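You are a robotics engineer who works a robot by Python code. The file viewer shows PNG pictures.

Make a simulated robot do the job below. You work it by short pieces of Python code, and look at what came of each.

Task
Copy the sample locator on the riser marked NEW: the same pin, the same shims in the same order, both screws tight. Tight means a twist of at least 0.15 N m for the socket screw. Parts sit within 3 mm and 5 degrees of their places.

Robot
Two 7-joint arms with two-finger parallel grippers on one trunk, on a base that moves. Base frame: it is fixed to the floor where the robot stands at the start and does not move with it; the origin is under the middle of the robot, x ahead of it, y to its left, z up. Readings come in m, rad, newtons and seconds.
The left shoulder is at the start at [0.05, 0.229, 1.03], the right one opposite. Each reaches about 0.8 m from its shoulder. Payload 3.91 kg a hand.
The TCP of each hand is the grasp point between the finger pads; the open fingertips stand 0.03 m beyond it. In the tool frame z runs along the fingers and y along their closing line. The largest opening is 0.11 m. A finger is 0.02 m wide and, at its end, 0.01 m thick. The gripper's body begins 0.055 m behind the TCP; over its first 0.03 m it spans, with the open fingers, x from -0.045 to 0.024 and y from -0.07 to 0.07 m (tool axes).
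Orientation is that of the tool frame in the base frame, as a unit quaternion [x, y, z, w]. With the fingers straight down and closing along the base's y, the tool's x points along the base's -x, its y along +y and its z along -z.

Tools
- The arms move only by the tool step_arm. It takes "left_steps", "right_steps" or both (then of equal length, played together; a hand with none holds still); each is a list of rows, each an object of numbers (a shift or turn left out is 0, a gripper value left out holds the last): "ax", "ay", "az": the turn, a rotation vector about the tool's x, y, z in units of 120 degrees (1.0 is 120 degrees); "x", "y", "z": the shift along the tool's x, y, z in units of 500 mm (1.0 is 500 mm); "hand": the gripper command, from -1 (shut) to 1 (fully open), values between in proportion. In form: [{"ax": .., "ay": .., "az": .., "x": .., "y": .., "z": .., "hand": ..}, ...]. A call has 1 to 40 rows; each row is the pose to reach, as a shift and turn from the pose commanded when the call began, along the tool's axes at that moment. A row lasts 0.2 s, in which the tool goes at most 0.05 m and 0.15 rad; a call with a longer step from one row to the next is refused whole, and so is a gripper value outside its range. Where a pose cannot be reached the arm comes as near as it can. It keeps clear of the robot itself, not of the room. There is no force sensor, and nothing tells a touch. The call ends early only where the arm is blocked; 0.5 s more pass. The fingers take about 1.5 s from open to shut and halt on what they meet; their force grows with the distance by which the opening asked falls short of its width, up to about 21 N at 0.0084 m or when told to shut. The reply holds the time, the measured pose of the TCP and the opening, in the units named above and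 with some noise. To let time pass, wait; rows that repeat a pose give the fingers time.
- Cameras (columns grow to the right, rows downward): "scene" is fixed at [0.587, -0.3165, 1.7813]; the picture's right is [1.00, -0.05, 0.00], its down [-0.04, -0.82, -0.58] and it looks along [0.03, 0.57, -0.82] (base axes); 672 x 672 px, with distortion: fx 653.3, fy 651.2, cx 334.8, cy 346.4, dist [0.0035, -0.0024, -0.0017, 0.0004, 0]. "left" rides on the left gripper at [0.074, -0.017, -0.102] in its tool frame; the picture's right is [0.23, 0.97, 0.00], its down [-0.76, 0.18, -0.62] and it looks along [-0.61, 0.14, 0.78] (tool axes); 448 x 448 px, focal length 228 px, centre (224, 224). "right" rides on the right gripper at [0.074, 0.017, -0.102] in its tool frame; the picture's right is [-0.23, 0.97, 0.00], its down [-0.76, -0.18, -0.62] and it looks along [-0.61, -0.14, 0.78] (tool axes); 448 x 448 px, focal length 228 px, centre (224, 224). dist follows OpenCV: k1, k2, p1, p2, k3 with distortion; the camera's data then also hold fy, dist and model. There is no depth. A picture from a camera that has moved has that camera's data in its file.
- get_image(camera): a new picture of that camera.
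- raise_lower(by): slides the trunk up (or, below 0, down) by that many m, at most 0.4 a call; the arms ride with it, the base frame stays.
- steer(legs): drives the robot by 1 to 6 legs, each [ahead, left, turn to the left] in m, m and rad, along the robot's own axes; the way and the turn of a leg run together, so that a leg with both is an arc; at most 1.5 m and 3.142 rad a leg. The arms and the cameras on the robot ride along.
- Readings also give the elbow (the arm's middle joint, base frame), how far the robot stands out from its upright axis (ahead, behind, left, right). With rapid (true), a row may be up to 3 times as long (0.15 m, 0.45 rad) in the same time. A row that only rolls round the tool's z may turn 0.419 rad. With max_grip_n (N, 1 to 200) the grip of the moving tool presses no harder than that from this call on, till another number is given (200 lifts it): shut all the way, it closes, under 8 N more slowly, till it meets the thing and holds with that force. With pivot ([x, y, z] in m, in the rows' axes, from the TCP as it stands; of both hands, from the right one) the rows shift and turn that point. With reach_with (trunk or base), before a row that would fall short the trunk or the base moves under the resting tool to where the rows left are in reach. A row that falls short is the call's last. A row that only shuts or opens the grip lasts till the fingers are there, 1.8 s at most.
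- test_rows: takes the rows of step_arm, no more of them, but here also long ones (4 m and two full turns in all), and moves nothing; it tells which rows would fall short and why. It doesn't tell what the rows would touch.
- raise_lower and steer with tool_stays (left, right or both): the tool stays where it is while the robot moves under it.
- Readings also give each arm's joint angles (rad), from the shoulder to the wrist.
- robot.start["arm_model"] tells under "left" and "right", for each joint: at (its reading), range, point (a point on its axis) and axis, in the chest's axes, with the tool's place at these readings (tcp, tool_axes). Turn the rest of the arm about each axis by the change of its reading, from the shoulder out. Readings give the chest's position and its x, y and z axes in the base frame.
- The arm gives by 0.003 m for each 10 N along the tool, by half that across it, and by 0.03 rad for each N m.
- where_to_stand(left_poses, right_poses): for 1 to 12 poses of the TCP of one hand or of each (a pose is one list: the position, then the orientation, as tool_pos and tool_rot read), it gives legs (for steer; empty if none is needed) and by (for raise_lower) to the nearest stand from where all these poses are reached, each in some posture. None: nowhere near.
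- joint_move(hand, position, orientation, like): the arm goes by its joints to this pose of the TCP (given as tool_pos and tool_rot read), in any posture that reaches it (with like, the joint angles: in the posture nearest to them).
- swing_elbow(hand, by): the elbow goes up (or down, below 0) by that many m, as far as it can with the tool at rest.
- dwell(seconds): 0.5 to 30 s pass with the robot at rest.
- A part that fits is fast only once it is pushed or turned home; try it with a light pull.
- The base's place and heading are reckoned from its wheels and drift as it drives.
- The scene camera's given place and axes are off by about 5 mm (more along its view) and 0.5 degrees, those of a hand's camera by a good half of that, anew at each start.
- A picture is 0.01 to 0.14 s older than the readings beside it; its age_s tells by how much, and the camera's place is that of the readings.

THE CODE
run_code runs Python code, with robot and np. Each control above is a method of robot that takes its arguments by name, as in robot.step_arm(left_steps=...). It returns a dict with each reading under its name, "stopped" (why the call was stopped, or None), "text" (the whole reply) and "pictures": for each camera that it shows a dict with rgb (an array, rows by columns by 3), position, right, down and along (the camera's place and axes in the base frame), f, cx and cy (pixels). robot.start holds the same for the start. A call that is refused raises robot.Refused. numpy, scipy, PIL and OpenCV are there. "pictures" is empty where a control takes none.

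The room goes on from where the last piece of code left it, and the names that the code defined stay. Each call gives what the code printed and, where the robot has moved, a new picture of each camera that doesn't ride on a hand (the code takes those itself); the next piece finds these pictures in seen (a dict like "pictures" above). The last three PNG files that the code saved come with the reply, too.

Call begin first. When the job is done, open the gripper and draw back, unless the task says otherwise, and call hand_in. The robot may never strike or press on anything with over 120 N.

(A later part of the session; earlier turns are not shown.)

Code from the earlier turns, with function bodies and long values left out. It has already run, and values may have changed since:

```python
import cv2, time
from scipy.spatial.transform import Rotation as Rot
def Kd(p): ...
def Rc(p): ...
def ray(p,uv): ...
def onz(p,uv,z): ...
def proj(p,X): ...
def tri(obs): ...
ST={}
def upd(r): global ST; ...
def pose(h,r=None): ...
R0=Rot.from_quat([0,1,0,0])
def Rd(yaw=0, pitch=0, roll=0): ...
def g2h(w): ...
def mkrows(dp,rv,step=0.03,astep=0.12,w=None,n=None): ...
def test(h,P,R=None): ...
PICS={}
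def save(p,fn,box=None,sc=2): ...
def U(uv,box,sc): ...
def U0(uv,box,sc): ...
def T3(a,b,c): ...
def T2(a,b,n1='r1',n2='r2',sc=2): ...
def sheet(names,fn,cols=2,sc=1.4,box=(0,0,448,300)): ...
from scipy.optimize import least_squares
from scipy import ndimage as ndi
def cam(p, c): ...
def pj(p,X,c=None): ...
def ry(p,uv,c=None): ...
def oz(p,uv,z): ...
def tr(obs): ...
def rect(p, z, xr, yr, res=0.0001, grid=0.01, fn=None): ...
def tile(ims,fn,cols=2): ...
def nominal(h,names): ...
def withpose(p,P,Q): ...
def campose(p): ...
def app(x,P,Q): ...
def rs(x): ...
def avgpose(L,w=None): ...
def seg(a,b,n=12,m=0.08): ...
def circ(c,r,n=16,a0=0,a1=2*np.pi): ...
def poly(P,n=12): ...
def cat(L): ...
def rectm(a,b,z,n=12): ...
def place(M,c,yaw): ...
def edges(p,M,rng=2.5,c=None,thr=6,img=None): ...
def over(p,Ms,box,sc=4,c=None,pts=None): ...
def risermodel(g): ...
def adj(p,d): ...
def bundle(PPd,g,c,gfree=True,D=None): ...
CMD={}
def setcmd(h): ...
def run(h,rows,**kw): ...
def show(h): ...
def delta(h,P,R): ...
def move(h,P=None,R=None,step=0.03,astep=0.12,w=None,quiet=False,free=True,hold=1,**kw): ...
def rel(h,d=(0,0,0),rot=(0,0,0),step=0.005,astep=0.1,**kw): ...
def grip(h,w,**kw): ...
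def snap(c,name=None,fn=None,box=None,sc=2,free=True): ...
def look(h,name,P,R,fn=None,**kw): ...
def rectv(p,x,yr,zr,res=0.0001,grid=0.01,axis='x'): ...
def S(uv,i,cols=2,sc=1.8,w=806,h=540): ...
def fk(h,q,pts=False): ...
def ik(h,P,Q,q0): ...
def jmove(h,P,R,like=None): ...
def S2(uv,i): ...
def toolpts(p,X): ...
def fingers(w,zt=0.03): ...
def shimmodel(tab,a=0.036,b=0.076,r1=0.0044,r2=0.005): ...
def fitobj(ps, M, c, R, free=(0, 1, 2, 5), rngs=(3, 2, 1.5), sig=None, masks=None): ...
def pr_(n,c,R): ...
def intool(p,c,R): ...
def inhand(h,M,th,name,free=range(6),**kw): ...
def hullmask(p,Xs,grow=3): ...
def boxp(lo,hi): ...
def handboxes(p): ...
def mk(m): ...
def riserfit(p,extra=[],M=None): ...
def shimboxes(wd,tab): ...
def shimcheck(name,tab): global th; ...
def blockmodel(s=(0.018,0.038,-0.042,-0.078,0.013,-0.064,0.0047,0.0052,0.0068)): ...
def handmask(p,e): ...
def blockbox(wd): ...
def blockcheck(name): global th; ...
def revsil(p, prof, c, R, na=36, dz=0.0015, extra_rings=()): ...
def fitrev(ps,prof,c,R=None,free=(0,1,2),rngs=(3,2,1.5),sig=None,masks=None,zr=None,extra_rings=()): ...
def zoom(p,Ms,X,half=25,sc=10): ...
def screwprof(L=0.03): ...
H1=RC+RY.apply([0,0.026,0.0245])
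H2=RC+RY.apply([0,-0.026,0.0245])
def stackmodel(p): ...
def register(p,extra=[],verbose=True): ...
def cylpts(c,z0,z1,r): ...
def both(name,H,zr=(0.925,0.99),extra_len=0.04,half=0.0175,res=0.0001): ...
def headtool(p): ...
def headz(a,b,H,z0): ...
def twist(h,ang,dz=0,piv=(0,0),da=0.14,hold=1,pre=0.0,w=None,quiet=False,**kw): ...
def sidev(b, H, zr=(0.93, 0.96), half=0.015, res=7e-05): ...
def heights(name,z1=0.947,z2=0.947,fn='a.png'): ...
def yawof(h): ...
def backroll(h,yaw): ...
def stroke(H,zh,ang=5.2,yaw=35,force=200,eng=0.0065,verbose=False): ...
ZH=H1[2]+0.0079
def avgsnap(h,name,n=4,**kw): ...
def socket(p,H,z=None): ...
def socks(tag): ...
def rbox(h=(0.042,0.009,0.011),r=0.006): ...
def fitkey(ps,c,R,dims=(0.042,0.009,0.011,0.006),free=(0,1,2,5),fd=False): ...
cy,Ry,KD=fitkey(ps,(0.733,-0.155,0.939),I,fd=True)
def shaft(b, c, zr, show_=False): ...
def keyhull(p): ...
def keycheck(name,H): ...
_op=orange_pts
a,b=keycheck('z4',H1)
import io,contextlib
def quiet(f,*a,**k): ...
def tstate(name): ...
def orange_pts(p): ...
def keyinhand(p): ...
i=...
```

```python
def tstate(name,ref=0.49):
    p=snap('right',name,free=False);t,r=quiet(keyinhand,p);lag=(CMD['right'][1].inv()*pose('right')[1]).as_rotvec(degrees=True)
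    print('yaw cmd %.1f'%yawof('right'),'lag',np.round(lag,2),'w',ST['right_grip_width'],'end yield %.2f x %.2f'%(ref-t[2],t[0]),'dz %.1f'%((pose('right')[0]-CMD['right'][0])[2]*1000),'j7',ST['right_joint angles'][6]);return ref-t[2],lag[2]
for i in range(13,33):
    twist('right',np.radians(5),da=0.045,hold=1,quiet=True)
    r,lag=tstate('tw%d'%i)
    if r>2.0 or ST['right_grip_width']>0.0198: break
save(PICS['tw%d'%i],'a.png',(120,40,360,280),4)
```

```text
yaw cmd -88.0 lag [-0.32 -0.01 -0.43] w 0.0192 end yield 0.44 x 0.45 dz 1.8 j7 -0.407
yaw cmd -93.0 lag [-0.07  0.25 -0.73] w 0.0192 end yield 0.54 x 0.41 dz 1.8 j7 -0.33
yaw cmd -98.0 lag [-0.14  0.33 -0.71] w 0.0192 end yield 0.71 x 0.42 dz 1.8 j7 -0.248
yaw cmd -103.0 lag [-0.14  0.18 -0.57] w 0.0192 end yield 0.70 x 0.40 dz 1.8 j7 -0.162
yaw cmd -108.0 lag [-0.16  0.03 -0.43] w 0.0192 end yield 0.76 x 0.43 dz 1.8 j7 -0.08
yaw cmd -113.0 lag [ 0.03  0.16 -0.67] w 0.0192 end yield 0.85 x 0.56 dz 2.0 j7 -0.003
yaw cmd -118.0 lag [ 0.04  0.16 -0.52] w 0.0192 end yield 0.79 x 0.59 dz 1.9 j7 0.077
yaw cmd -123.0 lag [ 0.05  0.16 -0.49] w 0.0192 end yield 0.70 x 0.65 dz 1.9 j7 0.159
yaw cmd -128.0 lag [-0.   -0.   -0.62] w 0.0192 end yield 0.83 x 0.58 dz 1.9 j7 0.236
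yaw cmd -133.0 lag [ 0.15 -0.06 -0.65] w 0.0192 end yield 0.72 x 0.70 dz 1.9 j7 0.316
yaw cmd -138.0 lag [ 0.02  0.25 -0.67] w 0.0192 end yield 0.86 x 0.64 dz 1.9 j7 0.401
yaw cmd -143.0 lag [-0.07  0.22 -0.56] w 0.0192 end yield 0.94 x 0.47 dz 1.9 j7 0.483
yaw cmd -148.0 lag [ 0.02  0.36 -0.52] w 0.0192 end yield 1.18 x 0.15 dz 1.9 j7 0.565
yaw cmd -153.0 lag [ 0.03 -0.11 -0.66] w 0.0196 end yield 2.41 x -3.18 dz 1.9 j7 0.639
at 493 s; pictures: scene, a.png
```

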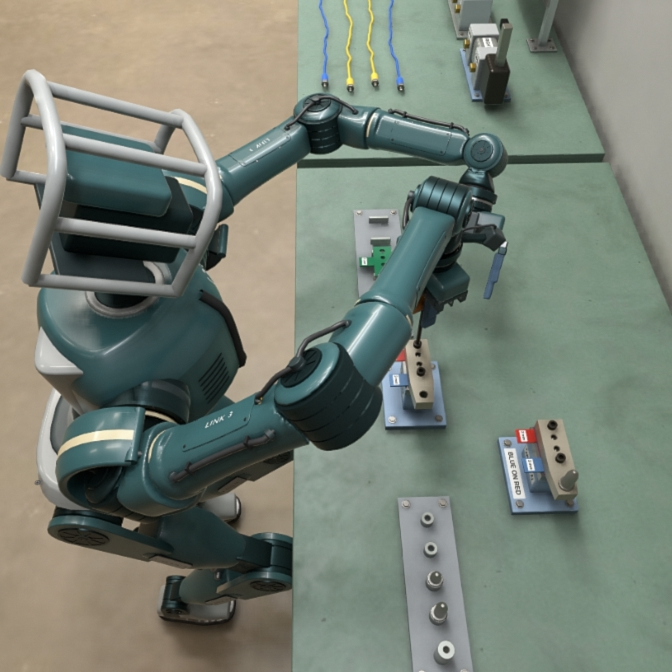

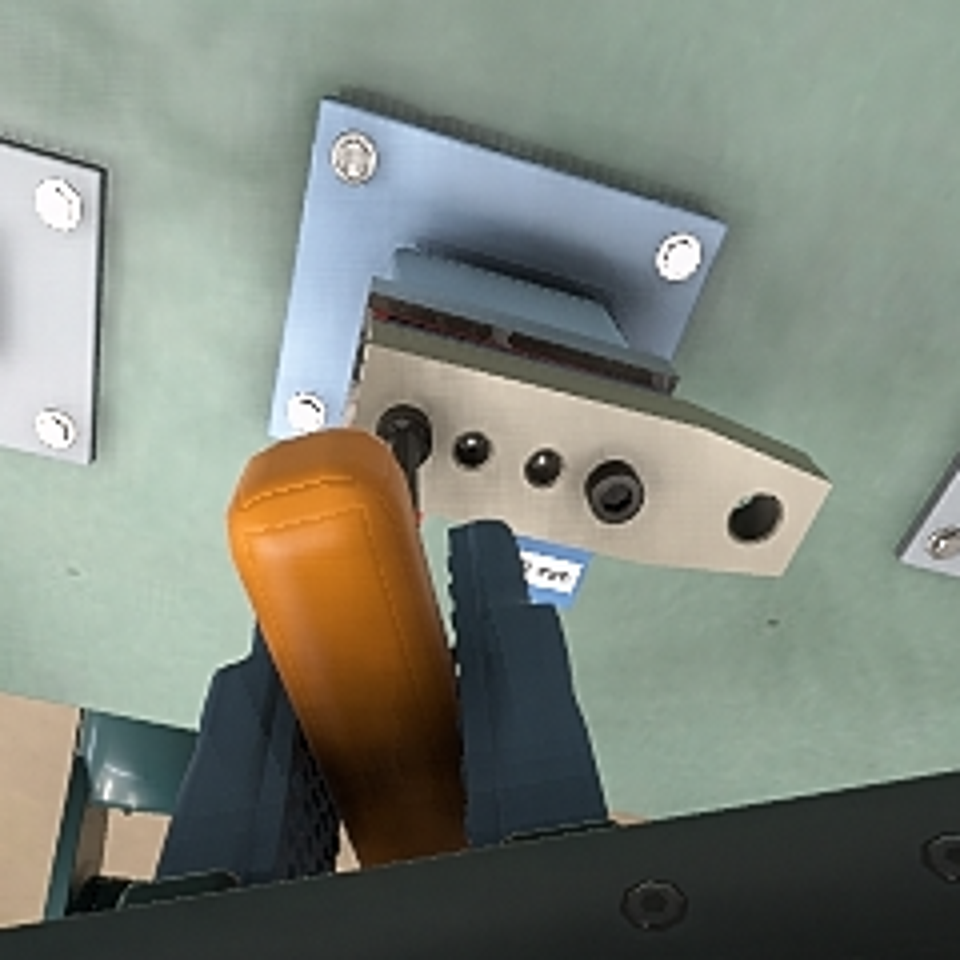

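```python
for i in range(40,43):
    twist('right',np.radians(3),da=0.03,hold=1,quiet=True)
    r,lag=tstate('tw%d'%i)
    if ST['right_grip_width']>0.0204: break
tile([over(PICS[n],[],(165,125,265,245),5) for n in ('z4','tw25','tw%d'%i)],'a.png',3)
```

```text
yaw cmd -156.0 lag [ 0.05 -0.22 -0.71] w 0.0196 end yield 1.21 x 0.38 dz 1.9 j7 0.684
yaw cmd -159.0 lag [-0.11 -0.02 -0.43] w 0.0196 end yield 1.60 x -0.44 dz 1.9 j7 0.724
yaw cmd -162.0 lag [-0.11 -0.02 -0.64] w 0.0196 end yield 1.97 x -1.18 dz 1.9 j7 0.773
at 495 s; pictures: scene, a.png
```

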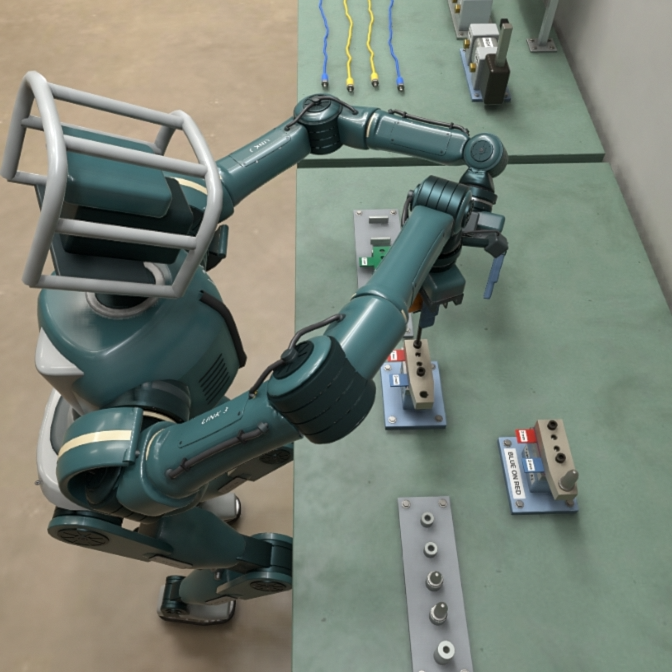

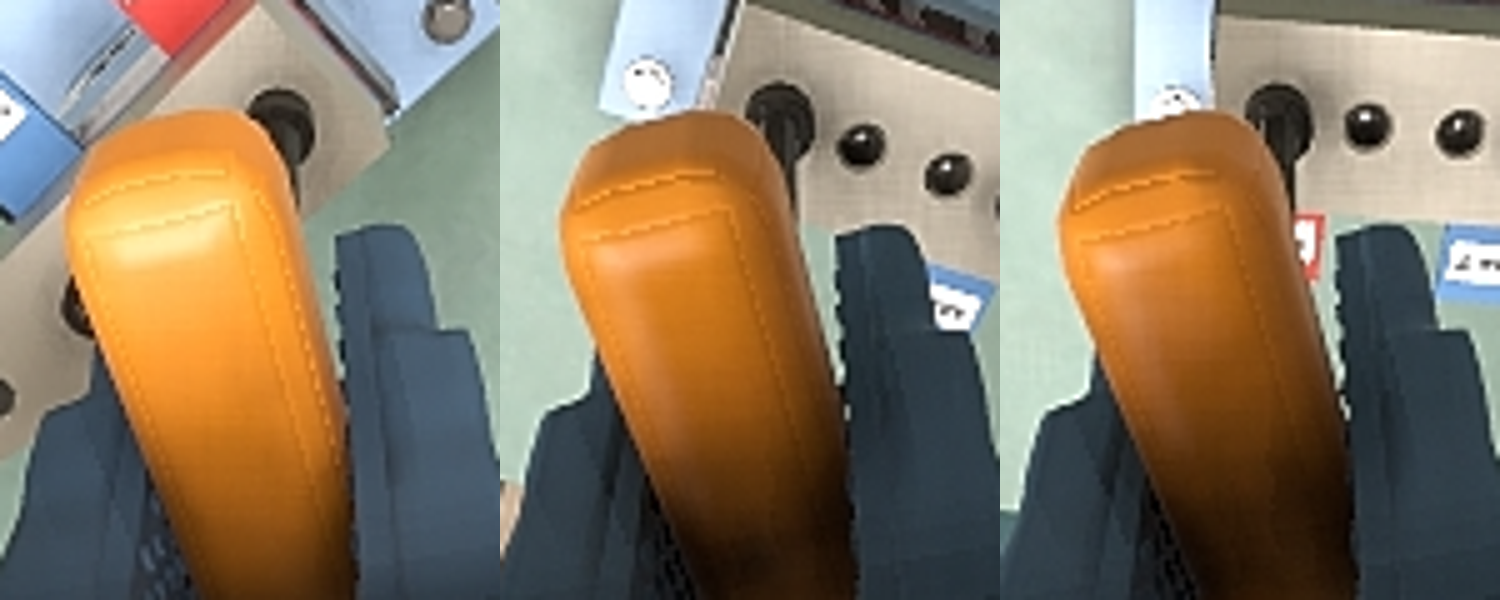

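```python
def yawmeas(n):
    p=PICS[n];a=register(p,[cylpts(h_,0,0.008,0.007) for h_ in (H1,H2)]+keyhull(p),False)
    return (p['cmd'][1].inv()*campose(a)[1]).as_rotvec(degrees=True)[2]
def endyield(p):
    # left and right edges of the handle along fixed picture rows
    f=p['rgb'].astype(np.float32);s=(f[...,0]-f[...,2])/(f.sum(2)+30);o=[]
    for r in range(163,176):
        row=s[r,168:190];hi=np.median(row[-6:]);lo=np.median(row[:4]);k=np.where(row>(hi+lo)/2)[0][0];o.append(168+k-(row[k]-(hi+lo)/2)/(row[k]-row[k-1]))
    return np.mean(o)
for n in ['y8','z1','z2','z4']+['tw%d'%i for i in list(range(27))+[40,41,42]]:
    p=PICS[n];print(n,'%.0f'%(p['cmd'][1]*R0.inv()).as_euler('ZYX',degrees=True)[0],'img lag %.2f'%(yawmeas(n) if n!='y8' else 0),'read lag %.2f'%(p['cmd'][1].inv()*pose('right',p['st'])[1]).as_rotvec(degrees=True)[2],'edge %.2f'%endyield(p))
```

```text
y8 0 img lag 0.00 read lag -0.23 edge 178.32
z1 -30 img lag 0.27 read lag 0.13 edge 177.03
z2 -30 img lag 0.24 read lag 0.13 edge 176.88
z4 -30 img lag 0.23 read lag 0.27 edge 176.74
tw0 -34 img lag 0.05 read lag -0.03 edge 176.61
tw1 -38 img lag -0.08 read lag -0.19 edge 177.16
tw2 -42 img lag -0.29 read lag -0.27 edge 177.61
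tw3 -46 img lag -0.06 read lag -0.10 edge 177.92
tw4 -50 img lag -0.41 read lag -0.35 edge 178.07
tw5 -54 img lag -0.11 read lag -0.15 edge 177.75
tw6 -58 img lag -0.10 read lag -0.00 edge 176.95
tw7 -62 img lag -0.11 read lag 0.01 edge 177.46
tw8 -66 img lag -0.17 read lag -0.08 edge 177.71
tw9 -70 img lag -0.47 read lag -0.36 edge 177.54
tw10 -74 img lag -0.35 read lag -0.26 edge 177.26
tw11 -78 img lag -0.41 read lag -0.34 edge 177.19
tw12 -83 img lag -0.28 read lag -0.22 edge 177.20
tw13 -88 img lag -0.43 read lag -0.43 edge 177.14
tw14 -93 img lag -0.73 read lag -0.73 edge 177.10
tw15 -98 img lag -0.71 read lag -0.71 edge 176.87
tw16 -103 img lag -0.61 read lag -0.57 edge 176.88
tw17 -108 img lag -0.47 read lag -0.43 edge 176.89
tw18 -113 img lag -0.80 read lag -0.67 edge 176.94
tw19 -118 img lag -0.45 read lag -0.52 edge 177.04
tw20 -123 img lag -0.44 read lag -0.49 edge 177.05
tw21 -128 img lag -0.48 read lag -0.62 edge 177.08
tw22 -133 img lag -0.48 read lag -0.65 edge 177.11
tw23 -138 img lag -0.40 read lag -0.67 edge 177.15
tw24 -143 img lag -0.31 read lag -0.56 edge 177.27
tw25 -148 img lag -0.33 read lag -0.52 edge 177.15
tw26 -153 img lag -0.48 read lag -0.66 edge 177.09
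tw40 -156 img lag -0.52 read lag -0.71 edge 177.02
tw41 -159 img lag -0.13 read lag -0.43 edge 176.94
tw42 -162 img lag -0.18 read lag -0.64 edge 176.95
at 495 s; pictures: none, as the robot has not moved
```

```python
from scipy.spatial import ConvexHull
def skew(p):
    X=toolpts(p,rbox(KD[:3],KD[3])+[0.0004,0.0004,-0.0125]);u=pj(p,X);h=ConvexHull(u).vertices
    P,Q=campose(p);L=[]
    for i,j in zip(h,np.roll(h,-1)):
        d=np.linalg.norm(u[i]-u[j])
        if d>0.3: L.append(seg(X[i],X[j],max(1,int(d/1.5)),0.3 if d<3 else 0.02))
    M=cat(L);xt=Q.inv().apply(M[0]-P);k=xt[:,0]>0.018;M=(M[0][k],M[1][k]);xt=xt[k]
    e,nn,w=edges(p,M,2.5)
    def f(x):
        Y=P+Q.apply(Rot.from_euler('z',x[0]).apply(xt)+[x[1],0,0]);r=((pj(p,Y)-e)*nn).sum(1)+x[2]*np.sign((nn*(e-e.mean(0))).sum(1));return w*r
    s=least_squares(f,[0,0,0],loss='cauchy',f_scale=0.3,x_scale=[.01,.001,1]);return np.degrees(s.x[0]),s.x[1]*1000
for n in ['y8','z1','z2','z4']+['tw%d'%i for i in list(range(27))+[40,41,42]]:
    p=PICS[n];print(n,'%.0f'%(p['cmd'][1]*R0.inv()).as_euler('ZYX',degrees=True)[0],np.round(skew(p),2))
```

```text
y8 0 [-0.07 -0.04]
z1 -30 [-0.15 -0.06]
z2 -30 [-0.18 -0.08]
z4 -30 [-0.2  -0.03]
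tw0 -34 [-0.18 -0.02]
tw1 -38 [-0.12 -0.09]
tw2 -42 [-0.15 -0.06]
tw3 -46 [-0.18 -0.08]
tw4 -50 [-0.14 -0.09]
tw5 -54 [-0.19 -0.13]
tw6 -58 [-0.21 -0.14]
tw7 -62 [-0.2  -0.14]
tw8 -66 [-0.26 -0.1 ]
tw9 -70 [-0.22  0.05]
tw10 -74 [-0.28  0.08]
tw11 -78 [-0.34 -0.11]
tw12 -83 [-0.29 -0.18]
tw13 -88 [-0.36 -0.17]
tw14 -93 [-0.38 -0.2 ]
tw15 -98 [-0.56 -0.22]
tw16 -103 [-0.58 -0.18]
tw17 -108 [-0.65 -0.18]
tw18 -113 [-0.65 -0.21]
tw19 -118 [-0.66 -0.19]
tw20 -123 [-0.69 -0.17]
tw21 -128 [-0.72 -0.17]
tw22 -133 [-0.76 -0.16]
tw23 -138 [-0.78 -0.15]
tw24 -143 [-0.8  -0.14]
tw25 -148 [-0.89 -0.12]
tw26 -153 [-0.95 -0.12]
tw40 -156 [-1.06 -0.17]
tw41 -159 [-1.19 -0.12]
tw42 -162 [-1.19 -0.14]
at 495 s; pictures: none, as the robot has not moved
```

```python
def tstate(name):
    p=snap('right',name,free=False);sk=skew(p);lag=(CMD['right'][1].inv()*pose('right')[1]).as_rotvec(degrees=True)
    print('yaw cmd %.1f'%yawof('right'),'lag',np.round(lag,2),'w',ST['right_grip_width'],'skew',np.round(sk,2),'dz %.1f'%((pose('right')[0]-CMD['right'][0])[2]*1000),'j7',ST['right_joint angles'][6]);return sk[0]
for i in range(43,58):
    twist('right',np.radians(4),da=0.035,hold=1,quiet=True)
    r=tstate('tw%d'%i)
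    if r<-2.8 or ST['right_grip_width']>0.0203: break
tile([over(PICS[n],[],(165,125,265,245),5) for n in ('z4','tw%d'%i)],'a.png',3)
```

```text
yaw cmd -166.0 lag [-0.14  0.21 -0.7 ] w 0.0196 skew [-1.19 -0.07] dz 1.9 j7 0.838
yaw cmd -170.0 lag [-0.02  0.23 -0.91] w 0.0196 skew [-1.18 -0.1 ] dz 1.9 j7 0.899
yaw cmd -174.0 lag [-0.01  0.11 -0.88] w 0.0196 skew [-1.21 -0.07] dz 1.9 j7 0.96
yaw cmd -178.0 lag [ 0.11  0.   -0.75] w 0.0196 skew [-1.23 -0.08] dz 1.8 j7 1.025
yaw cmd 178.0 lag [ 0.11 -0.   -0.85] w 0.0196 skew [-1.28 -0.07] dz 1.8 j7 1.086
yaw cmd 174.0 lag [ 0.01  0.11 -1.07] w 0.0196 skew [-1.3  -0.09] dz 1.8 j7 1.148
yaw cmd 170.0 lag [ 0.13  0.22 -0.71] w 0.0196 skew [-1.37 -0.07] dz 1.8 j7 1.216
yaw cmd 166.0 lag [ 0.11 -0.01 -1.03] w 0.0196 skew [-1.4  -0.05] dz 1.8 j7 1.274
yaw cmd 162.0 lag [ 0.11 -0.02 -1.09] w 0.0213 skew [-0.37  1.37] dz 1.8 j7 1.339
at 502 s; pictures: scene, a.png
```

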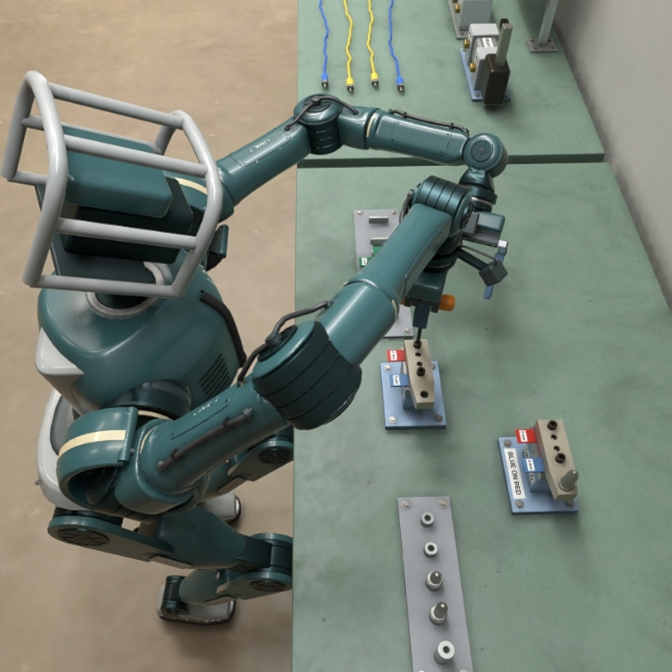

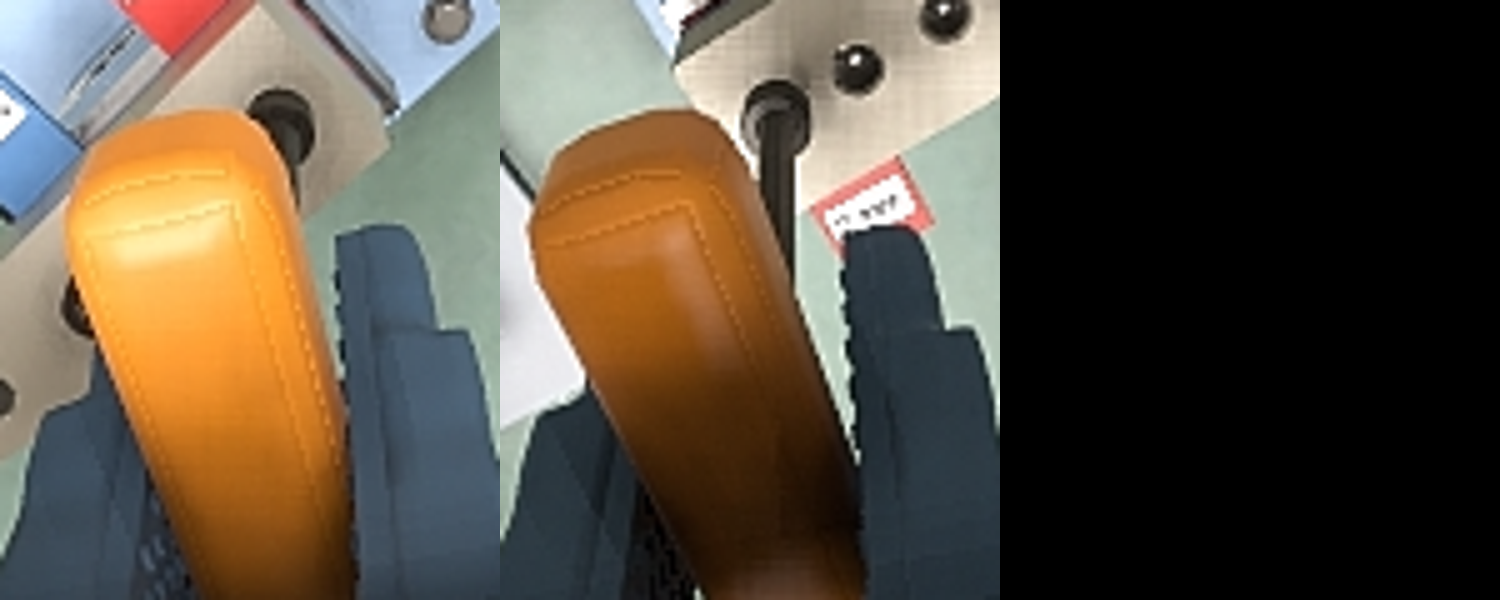

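```python
for i in range(3):
    twist('right',-np.radians(2.5),da=0.025,hold=2,quiet=True);r=tstate('tu%d'%i)
rel('right',(0,0,0.012),step=0.002,hold=2);tstate('tu3')
rel('right',(0,0,0.008),step=0.004,hold=1)
tile([over(PICS[n],[],(165,125,265,245),5) for n in ('z1','tu2','tu3')],'a.png',3)
```

```text
yaw cmd 164.5 lag [ 0.13  0.1  -0.33] w 0.0207 skew [-1.08 -0.45] dz 1.0 j7 1.312
yaw cmd 167.0 lag [ 0.13  0.1  -0.48] w 0.0197 skew [-1.46  0.86] dz 1.0 j7 1.272
yaw cmd 169.5 lag [0.24 0.09 0.05] w 0.0196 skew [-0.79  0.88] dz 1.3 j7 1.243
right [0.7309 0.2762 1.0494] ypr [169.22   0.1   -0.12] w 0.0196 | err mm [-1.3 -1.4  1.9] deg [ 0.1 -0.1 -0.3] j [ 2.38  0.05 -2.01  1.32 -0.7   1.49  1.23]
yaw cmd 169.5 lag [0.12 0.1  0.28] w 0.0196 skew [-0.7   0.84] dz 1.9 j7 1.234
right [0.731  0.2783 1.0571] ypr [169.22   0.1   -0.12] w 0.0196 | err mm [-1.2  0.7  1.6] deg [ 0.1 -0.1 -0.3] j [ 2.39  0.04 -2.01  1.3  -0.69  1.51  1.23]
at 507 s; pictures: scene, a.png
```

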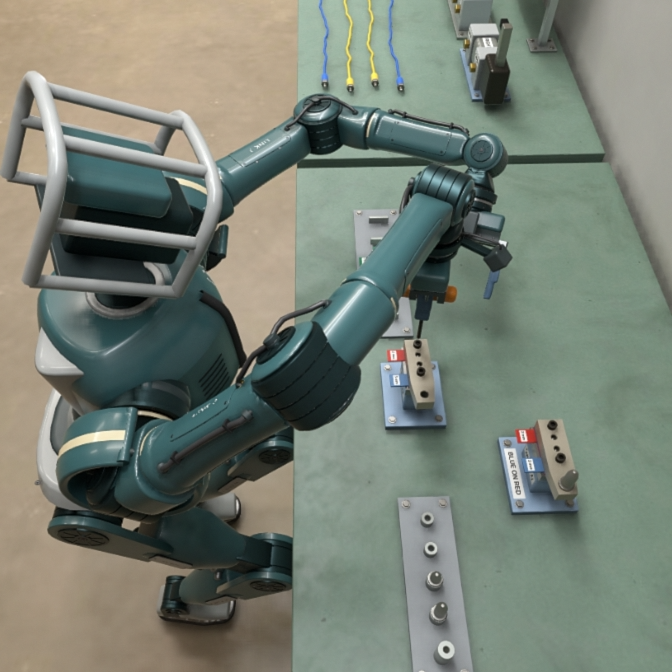

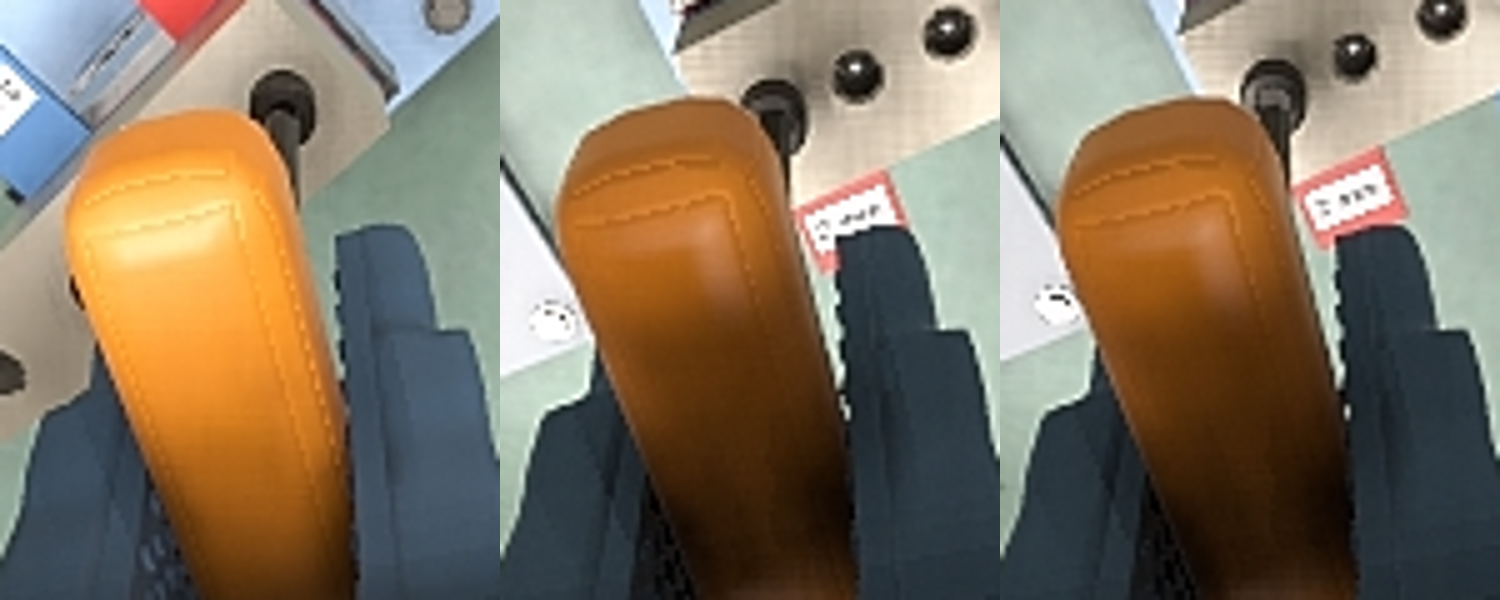

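```python
backroll('right',-5.5)
move('right',[H2[0],H2[1],1.056],Rd(-5.5,0),step=0.015)
move('right',[H2[0],H2[1],1.0445],Rd(-5.5,0),step=0.004,hold=3,free=False)
a,b=keycheck('z5',H2);print(skew(a))
```

```text
right [0.7302 0.2252 1.0572] ypr [-5.62  0.11 -0.01] w 0.0196 | err mm [-2.3 -0.4  1.2] deg [ 0.   0.1 -0.1] j [ 2.04  0.27 -1.5   1.44 -1.13  1.81 -1.8 ]
right [0.7312 0.2246 1.0444] ypr [-5.73  0.11 -0.01] w 0.0196 | err mm [-1.3 -1.  -0.1] deg [ 0.   0.1 -0.2] j [ 2.02  0.28 -1.52  1.47 -1.15  1.78 -1.79]
reg right [ 0.7 -1.  -0.8] [0.03 0.01 0.1 ] tcp [0.7312 0.2249 1.0454] [-5.82 -0.03 -0.06]
left: off 1.73 slope -0.05 along [-0.9484  0.3169  0.    ] | tool axis tip rel [-1.3 -0.8  3.8]
(np.float64(-0.5359234031032042), np.float64(0.8368838513974485))
at 512 s; pictures: scene, a.png
```

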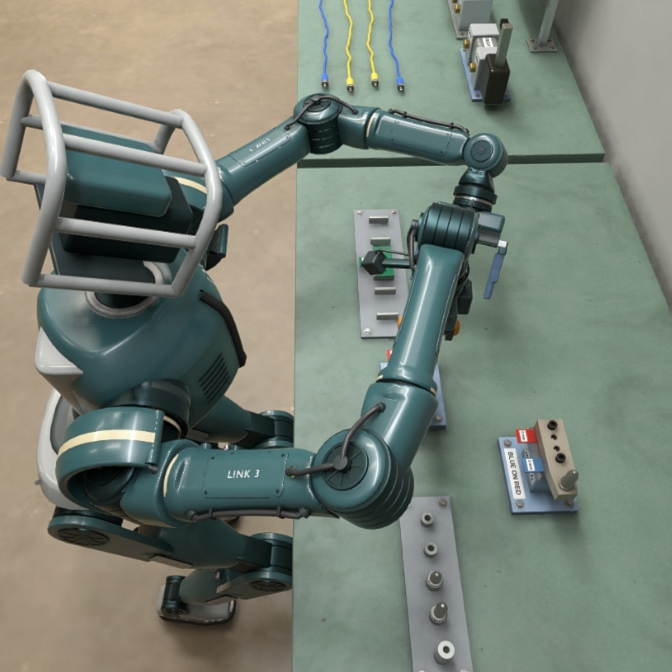

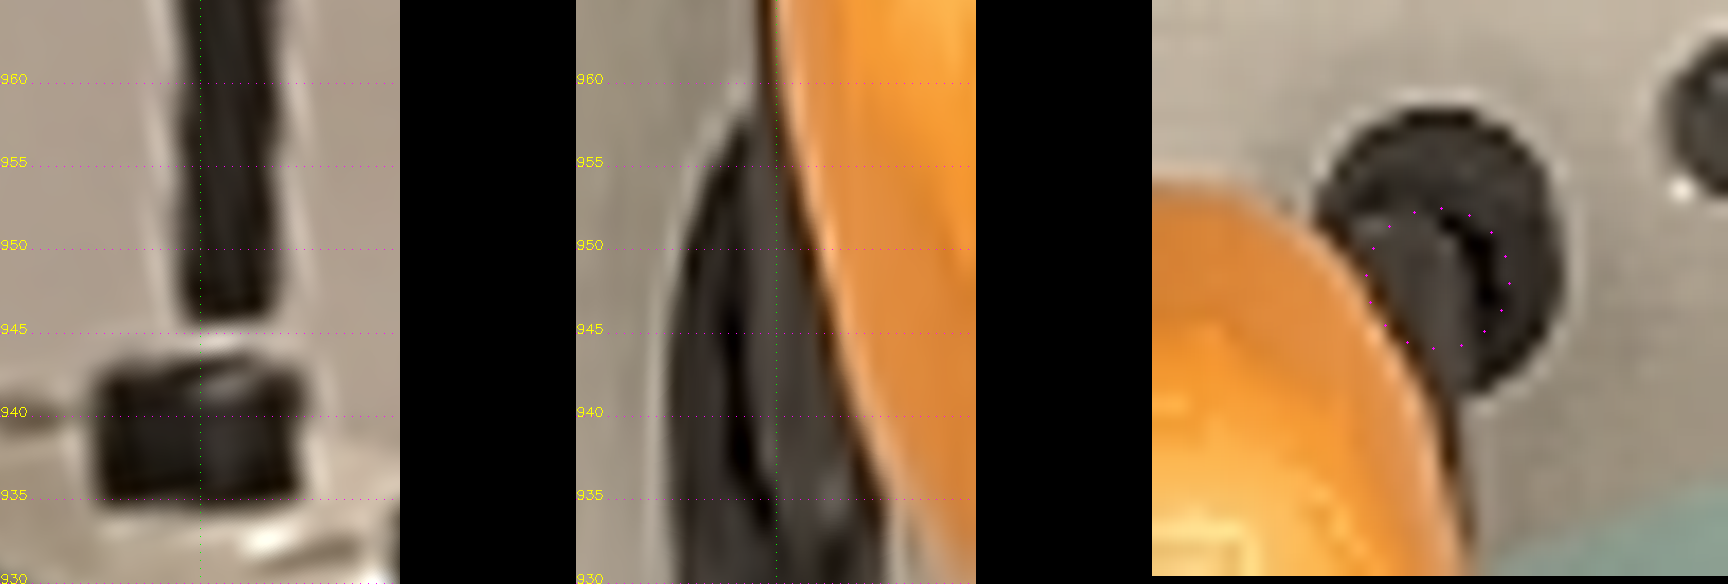

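```python
rel('right',(0.0019,0.0010,-0.001),step=0.001,hold=3)
a,b=keycheck('z6',H2)
```

```text
right [0.7354 0.2256 1.0438] ypr [-5.73  0.    0.  ] w 0.0196 | err mm [ 1.  -1.   0.3] deg [-0.   0.  -0.2] j [ 2.02  0.27 -1.52  1.46 -1.16  1.78 -1.8 ]
reg right [ 1.3 -0.3 -0.7] [ 0.02 -0.04  0.1 ] tcp [0.7339 0.2264 1.0445] [-5.85  0.   -0.07]
left: off -0.29 slope -0.03 along [-0.9488  0.316   0.    ] | tool axis tip rel [1.4 0.6 2.9]
at 513 s; pictures: scene, a.png
```

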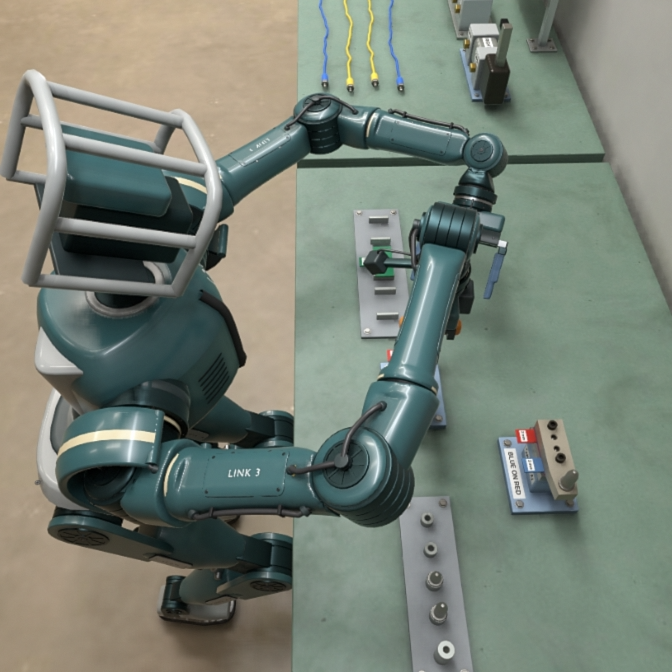

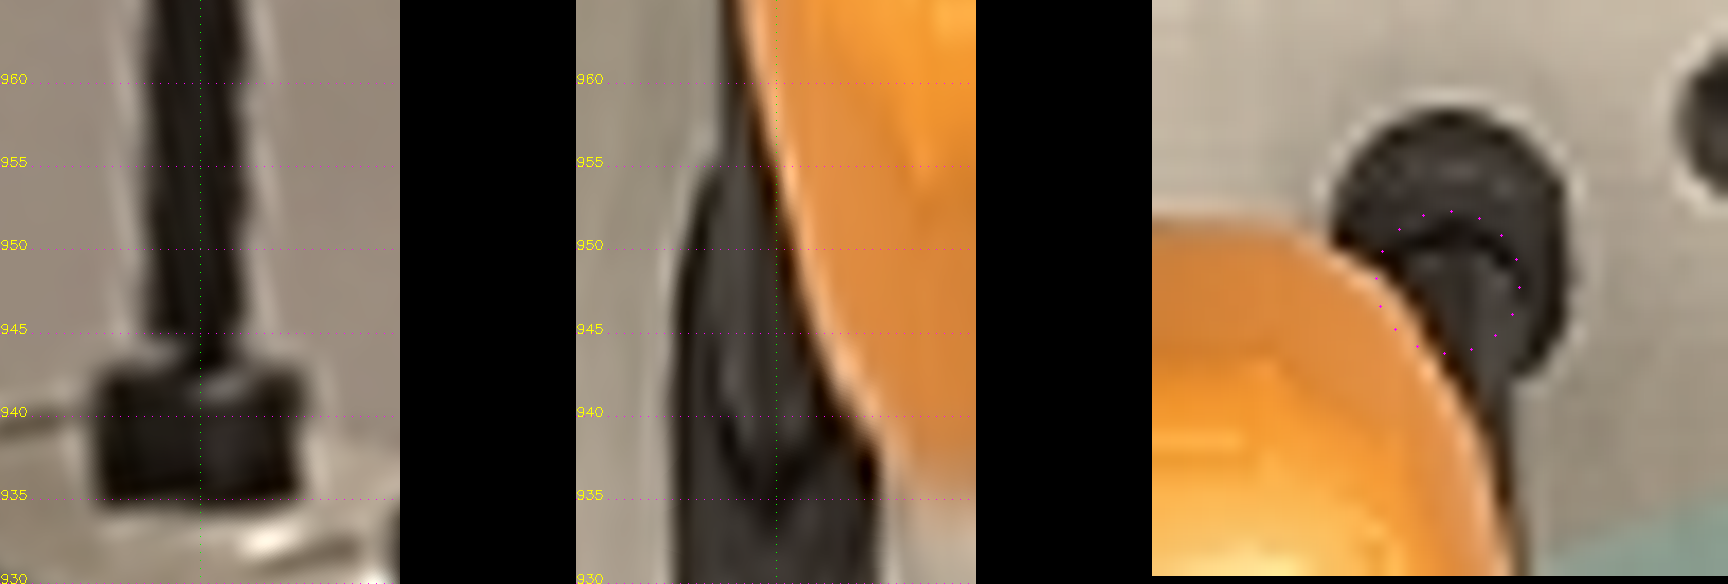

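```python
rel('right',(-0.0002,0,-0.004),step=0.001,hold=2)
a,b=keycheck('z7',H2)
rel('right',(0,0,-0.0035),step=0.001,hold=2)
a,b=keycheck('z8',H2);print(skew(a))
```

```text
right [0.7352 0.2257 1.0404] ypr [-5.73  0.22 -0.13] w 0.0196 | err mm [ 1.  -0.9  0.9] deg [-0.1  0.2 -0.2] j [ 2.03  0.27 -1.54  1.46 -1.14  1.77 -1.8 ]
reg right [ 1.2 -0.9 -1.1] [0.   0.03 0.09] tcp [0.7339 0.2265 1.0407] [-5.83  0.14 -0.15]
left: off -0.15 slope -0.17 along [-0.9486  0.3165  0.    ] | tool axis tip rel [ 1.1  0.6 -0.9]
right [0.7345 0.2263 1.0372] ypr [-5.73  0.    0.  ] w 0.0196 | err mm [ 0.3 -0.3  1.2] deg [-0.   0.  -0.2] j [ 2.03  0.28 -1.54  1.47 -1.15  1.76 -1.8 ]
reg right [ 0.7  0.  -1.1] [ 0.06 -0.    0.1 ] tcp [0.7335 0.2263 1.0383] [-5.81 -0.05 -0.05]
left: off -0.10 slope -0.06 along [-0.9485  0.3166  0.    ] | tool axis tip rel [ 1.1  0.6 -3.3]
(np.float64(-0.4921774994581682), np.float64(0.9256154428115517))
at 516 s; pictures: scene, a.png
```

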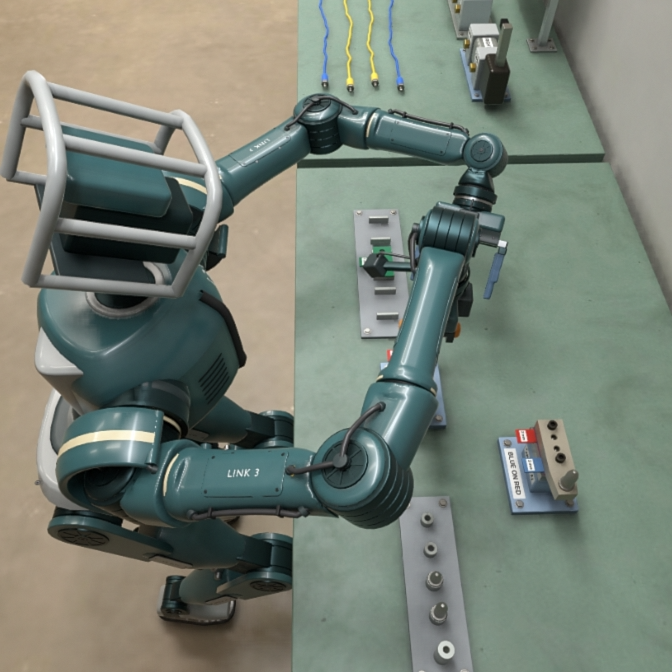

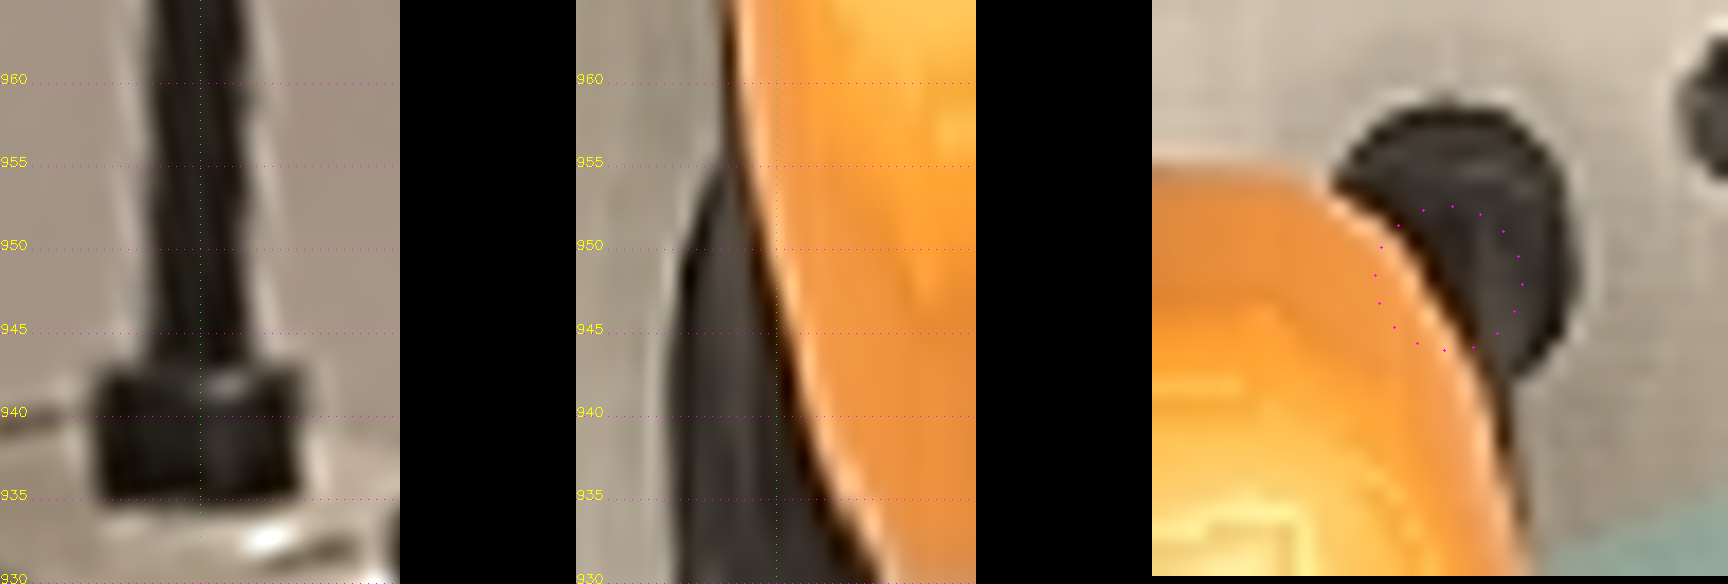

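```python
rel('right',(0,0,-0.0004),hold=1,quiet=True)
for i in range(60,110):
    twist('right',np.radians(8 if i<72 else 4),da=0.045,hold=1,quiet=True,piv=(0.0009,-0.0003))
    r=tstate('tw%d'%i)
    if r<-3.0 or ST['right_grip_width']>0.0203 or ST['right_joint angles'][6]>2.75: break
tile([over(PICS[n],[],(165,125,265,245),5) for n in ('z8','tw%d'%i)],'a.png',3)
```

```text
yaw cmd -13.5 lag [ 0.09 -0.24  0.05] w 0.0196 skew [-0.51  0.79] dz 1.6 j7 -1.665
yaw cmd -21.5 lag [-0.06 -0.34  0.06] w 0.0196 skew [-0.52  0.88] dz 1.6 j7 -1.527
yaw cmd -29.5 lag [ 0.38 -0.34  0.16] w 0.0196 skew [-0.55  0.89] dz 1.5 j7 -1.395
yaw cmd -37.5 lag [-0.07 -0.22  0.06] w 0.0196 skew [-0.51  0.8 ] dz 2.4 j7 -1.258
yaw cmd -45.5 lag [ 0.23 -0.34  0.04] w 0.0196 skew [-0.51  0.77] dz 2.4 j7 -1.134
yaw cmd -53.5 lag [ 0.1  -0.31 -0.37] w 0.0196 skew [-0.52  0.78] dz 2.4 j7 -1.007
yaw cmd -61.5 lag [-0.02 -0.26 -0.01] w 0.0196 skew [-0.5   0.77] dz 2.4 j7 -0.866
yaw cmd -69.5 lag [-0.2  -0.28 -0.02] w 0.0196 skew [-0.44  0.78] dz 2.3 j7 -0.73
yaw cmd -77.5 lag [-0.3  -0.2  -0.09] w 0.0196 skew [-0.41  0.78] dz 1.5 j7 -0.597
yaw cmd -85.5 lag [-0.16 -0.17 -0.28] w 0.0196 skew [-0.46  0.83] dz 1.5 j7 -0.473
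yaw cmd -93.5 lag [-0.33 -0.15 -0.26] w 0.0196 skew [-0.43  0.82] dz 1.5 j7 -0.337
yaw cmd -101.5 lag [-0.27 -0.22 -0.22] w 0.0196 skew [-0.4   0.84] dz 1.4 j7 -0.204
yaw cmd -105.5 lag [-0.18 -0.14 -0.13] w 0.0196 skew [-0.45  0.81] dz 1.4 j7 -0.138
yaw cmd -109.5 lag [-0.35 -0.1  -0.12] w 0.0196 skew [-0.43  0.84] dz 1.5 j7 -0.072
yaw cmd -113.5 lag [-0.35 -0.09 -0.5 ] w 0.0196 skew [-0.43  0.81] dz 1.5 j7 -0.009
yaw cmd -117.5 lag [-0.26 -0.02 -0.17] w 0.0196 skew [-0.43  0.8 ] dz 1.5 j7 0.059
yaw cmd -121.5 lag [-0.16  0.04 -0.32] w 0.0196 skew [-0.45  0.81] dz 1.5 j7 0.124
yaw cmd -125.5 lag [-0.21  0.15 -0.42] w 0.0196 skew [-0.44  0.81] dz 1.4 j7 0.182
yaw cmd -129.5 lag [-0.15  0.05 -0.43] w 0.0196 skew [-0.44  0.86] dz 1.4 j7 0.248
yaw cmd -133.5 lag [-0.26  0.01 -0.27] w 0.0196 skew [-0.44  0.77] dz 1.4 j7 0.316
yaw cmd -137.5 lag [-0.26  0.02 -0.42] w 0.0196 skew [-0.45  0.76] dz 1.4 j7 0.38
yaw cmd -141.5 lag [-0.44  0.21 -0.4 ] w 0.0196 skew [-0.45  0.74] dz 1.4 j7 0.443
yaw cmd -145.5 lag [-0.14  0.08 -0.19] w 0.0196 skew [-0.56  0.69] dz 1.4 j7 0.511
yaw cmd -149.5 lag [-0.25  0.05 -0.24] w 0.0196 skew [-0.56  0.72] dz 1.4 j7 0.576
yaw cmd -153.5 lag [-0.14  0.09 -0.32] w 0.0196 skew [-0.57  0.71] dz 1.4 j7 0.639
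yaw cmd -157.5 lag [-0.25  0.07 -0.46] w 0.0196 skew [-0.57  0.69] dz 0.6 j7 0.702
yaw cmd -161.5 lag [-0.15  0.21 -0.61] w 0.0196 skew [-0.6   0.76] dz 0.6 j7 0.766
yaw cmd -165.5 lag [-0.26  0.2  -0.45] w 0.0196 skew [-0.58  0.78] dz 0.6 j7 0.824
yaw cmd -169.5 lag [-0.14  0.22 -0.52] w 0.0196 skew [-0.58  0.78] dz 0.6 j7 0.887
yaw cmd -173.5 lag [-0.13  0.22 -0.27] w 0.0196 skew [-0.57  0.75] dz 0.6 j7 0.953
yaw cmd -177.5 lag [-0.12  0.23 -0.59] w 0.0196 skew [-0.54  0.73] dz 0.6 j7 1.012
yaw cmd 178.5 lag [-0.23  0.23 -0.7 ] w 0.0196 skew [-0.62  0.87] dz 0.5 j7 1.077
yaw cmd 174.5 lag [-0.22  0.24 -0.57] w 0.0196 skew [-0.74  0.75] dz 0.5 j7 1.141
yaw cmd 170.5 lag [-0.22  0.13 -0.67] w 0.0195 skew [-0.72  0.82] dz 0.3 j7 1.203
yaw cmd 166.5 lag [-0.09  0.24 -0.76] w 0.0195 skew [-0.84  0.72] dz 0.3 j7 1.264
yaw cmd 162.5 lag [-0.08  0.24 -0.82] w 0.0195 skew [-0.92  0.86] dz 0.3 j7 1.328
yaw cmd 158.5 lag [ 0.04  0.23 -0.77] w 0.0195 skew [-0.84  0.87] dz 0.3 j7 1.393
yaw cmd 154.5 lag [ 0.08  0.34 -0.79] w 0.0195 skew [-1.01  0.77] dz 0.3 j7 1.452
yaw cmd 150.5 lag [ 0.06  0.22 -0.79] w 0.0195 skew [-1.05  0.56] dz 0.3 j7 1.506
yaw cmd 146.5 lag [ 0.07  0.22 -0.98] w 0.0199 skew [0.33 1.72] dz 0.2 j7 1.566
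yaw cmd 142.5 lag [-0.11  0.04 -1.03] w 0.0217 skew [0.78 1.09] dz 0.1 j7 1.623
at 551 s; pictures: scene, a.png
```

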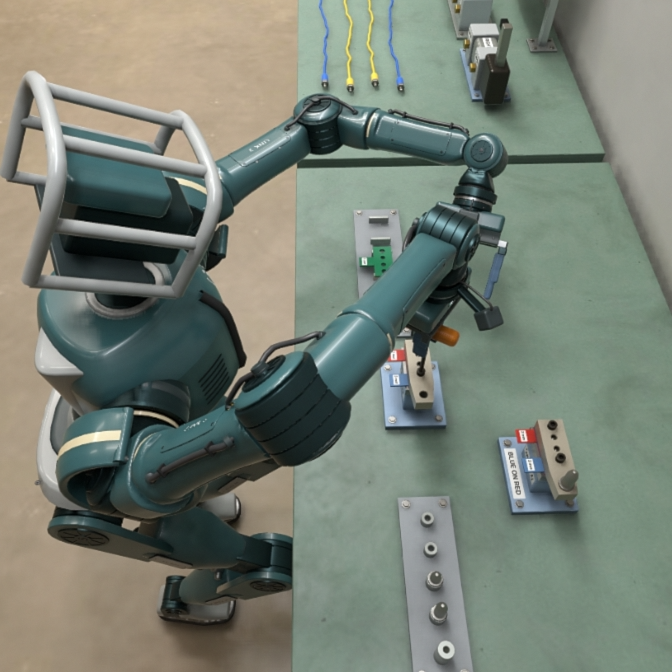

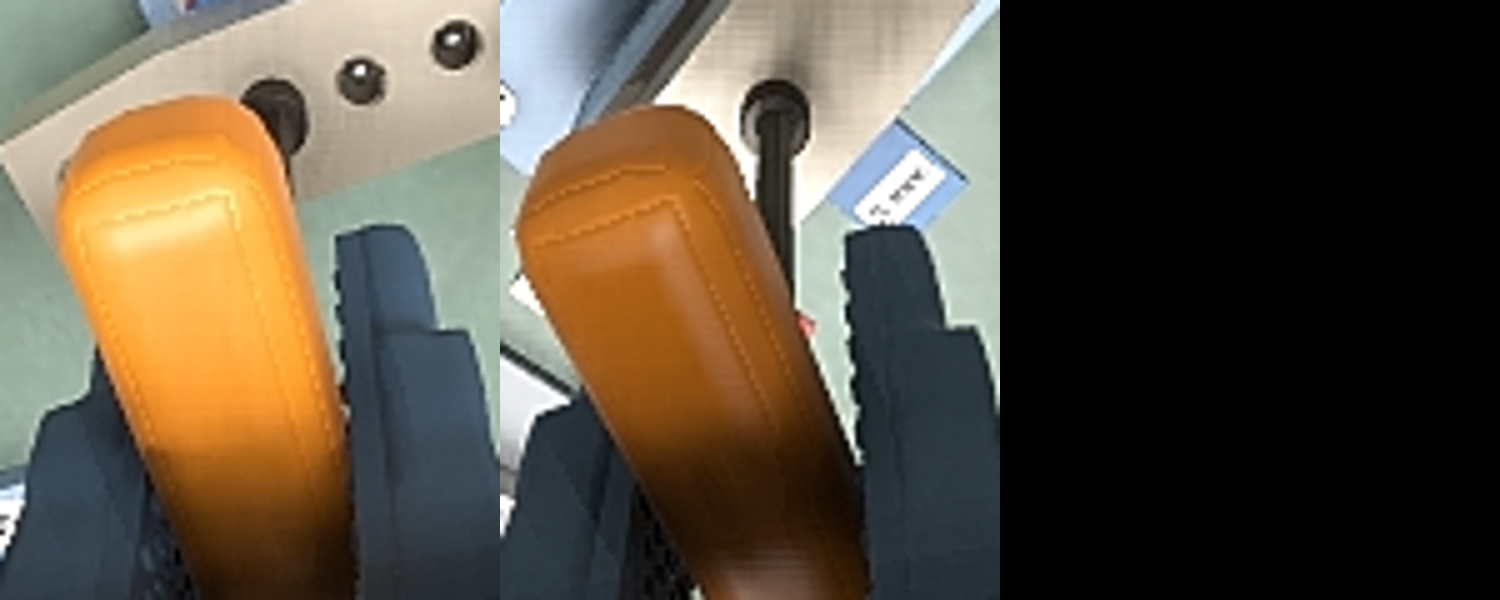

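```python
for i in range(3):
    twist('right',-np.radians(3.0),da=0.03,hold=2,quiet=True,piv=(0.0009,-0.0003));r=tstate('tv%d'%i)
rel('right',(0,0,0.012),step=0.002,hold=2);tstate('tv3')
rel('right',(0,0,0.012),step=0.004,hold=1)
backroll('right',0)
move('right',[0.802,H2[1]-0.012,1.06],Rd(0,0),step=0.015)
def socks(tag,z=0.95):
    ims=[];res=[]
    for k,H in ((2,H2),(1,H1)):
        move('right',[0.802,H[1]-0.012,z],Rd(0,0),step=0.015,hold=3,quiet=True)
        p=avgsnap('right',tag+str(k));an,im=socket(p,H,ZH-0.0004);ims+=[im,zoom(p,[],H+[0,0,.008],40,5)];res.append(an)
    tile(ims,'a.png');return res[::-1]
SA2=socks('xx');print(skew(PICS['xx1']))
```

```text
yaw cmd 145.5 lag [-0.25 -0.04 -0.2 ] w 0.021 skew [-0.07  0.62] dz 0.1 j7 1.59
yaw cmd 148.5 lag [-0.3   0.2  -0.29] w 0.0198 skew [-1.96 -1.09] dz -0.4 j7 1.546
yaw cmd 151.5 lag [-0.39 -0.14 -0.01] w 0.0192 skew [-0.75 -0.92] dz 1.1 j7 1.503
right [0.7331 0.2286 1.0479] ypr [151.4   0.    0. ] w 0.0192 | err mm [0.8 2.  0.3] deg [-0.   0.  -0.1] j [ 2.43  0.18 -2.07  1.44 -0.7   1.47  1.5 ]
yaw cmd 151.5 lag [-0.   0.   0.1] w 0.0192 skew [-0.6  -0.83] dz 0.3 j7 1.496
right [0.7344 0.2284 1.0605] ypr [151.4   0.    0. ] w 0.0192 | err mm [2.1 1.8 0.9] deg [-0.   0.  -0.1] j [ 2.44  0.17 -2.06  1.42 -0.69  1.5   1.49]
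right [0.801  0.2146 1.0601] ypr [ 0.   -0.23 -0.11] w 0.0192 | err mm [-1.   1.   0.1] deg [-0.1 -0.2  0. ] j [ 2.04  0.18 -1.59  1.11 -1.18  1.83 -2.15]
socket flat normal at 42.0 deg; apothem 0.0033 centre [0.7323 0.2252 0.9422]
socket flat normal at 58.0 deg; apothem 0.0031 centre [0.7329 0.2773 0.9422]
(np.float64(-0.3544127608516639), np.float64(-0.9469302214236933))
at 565 s; pictures: scene, a.png
```

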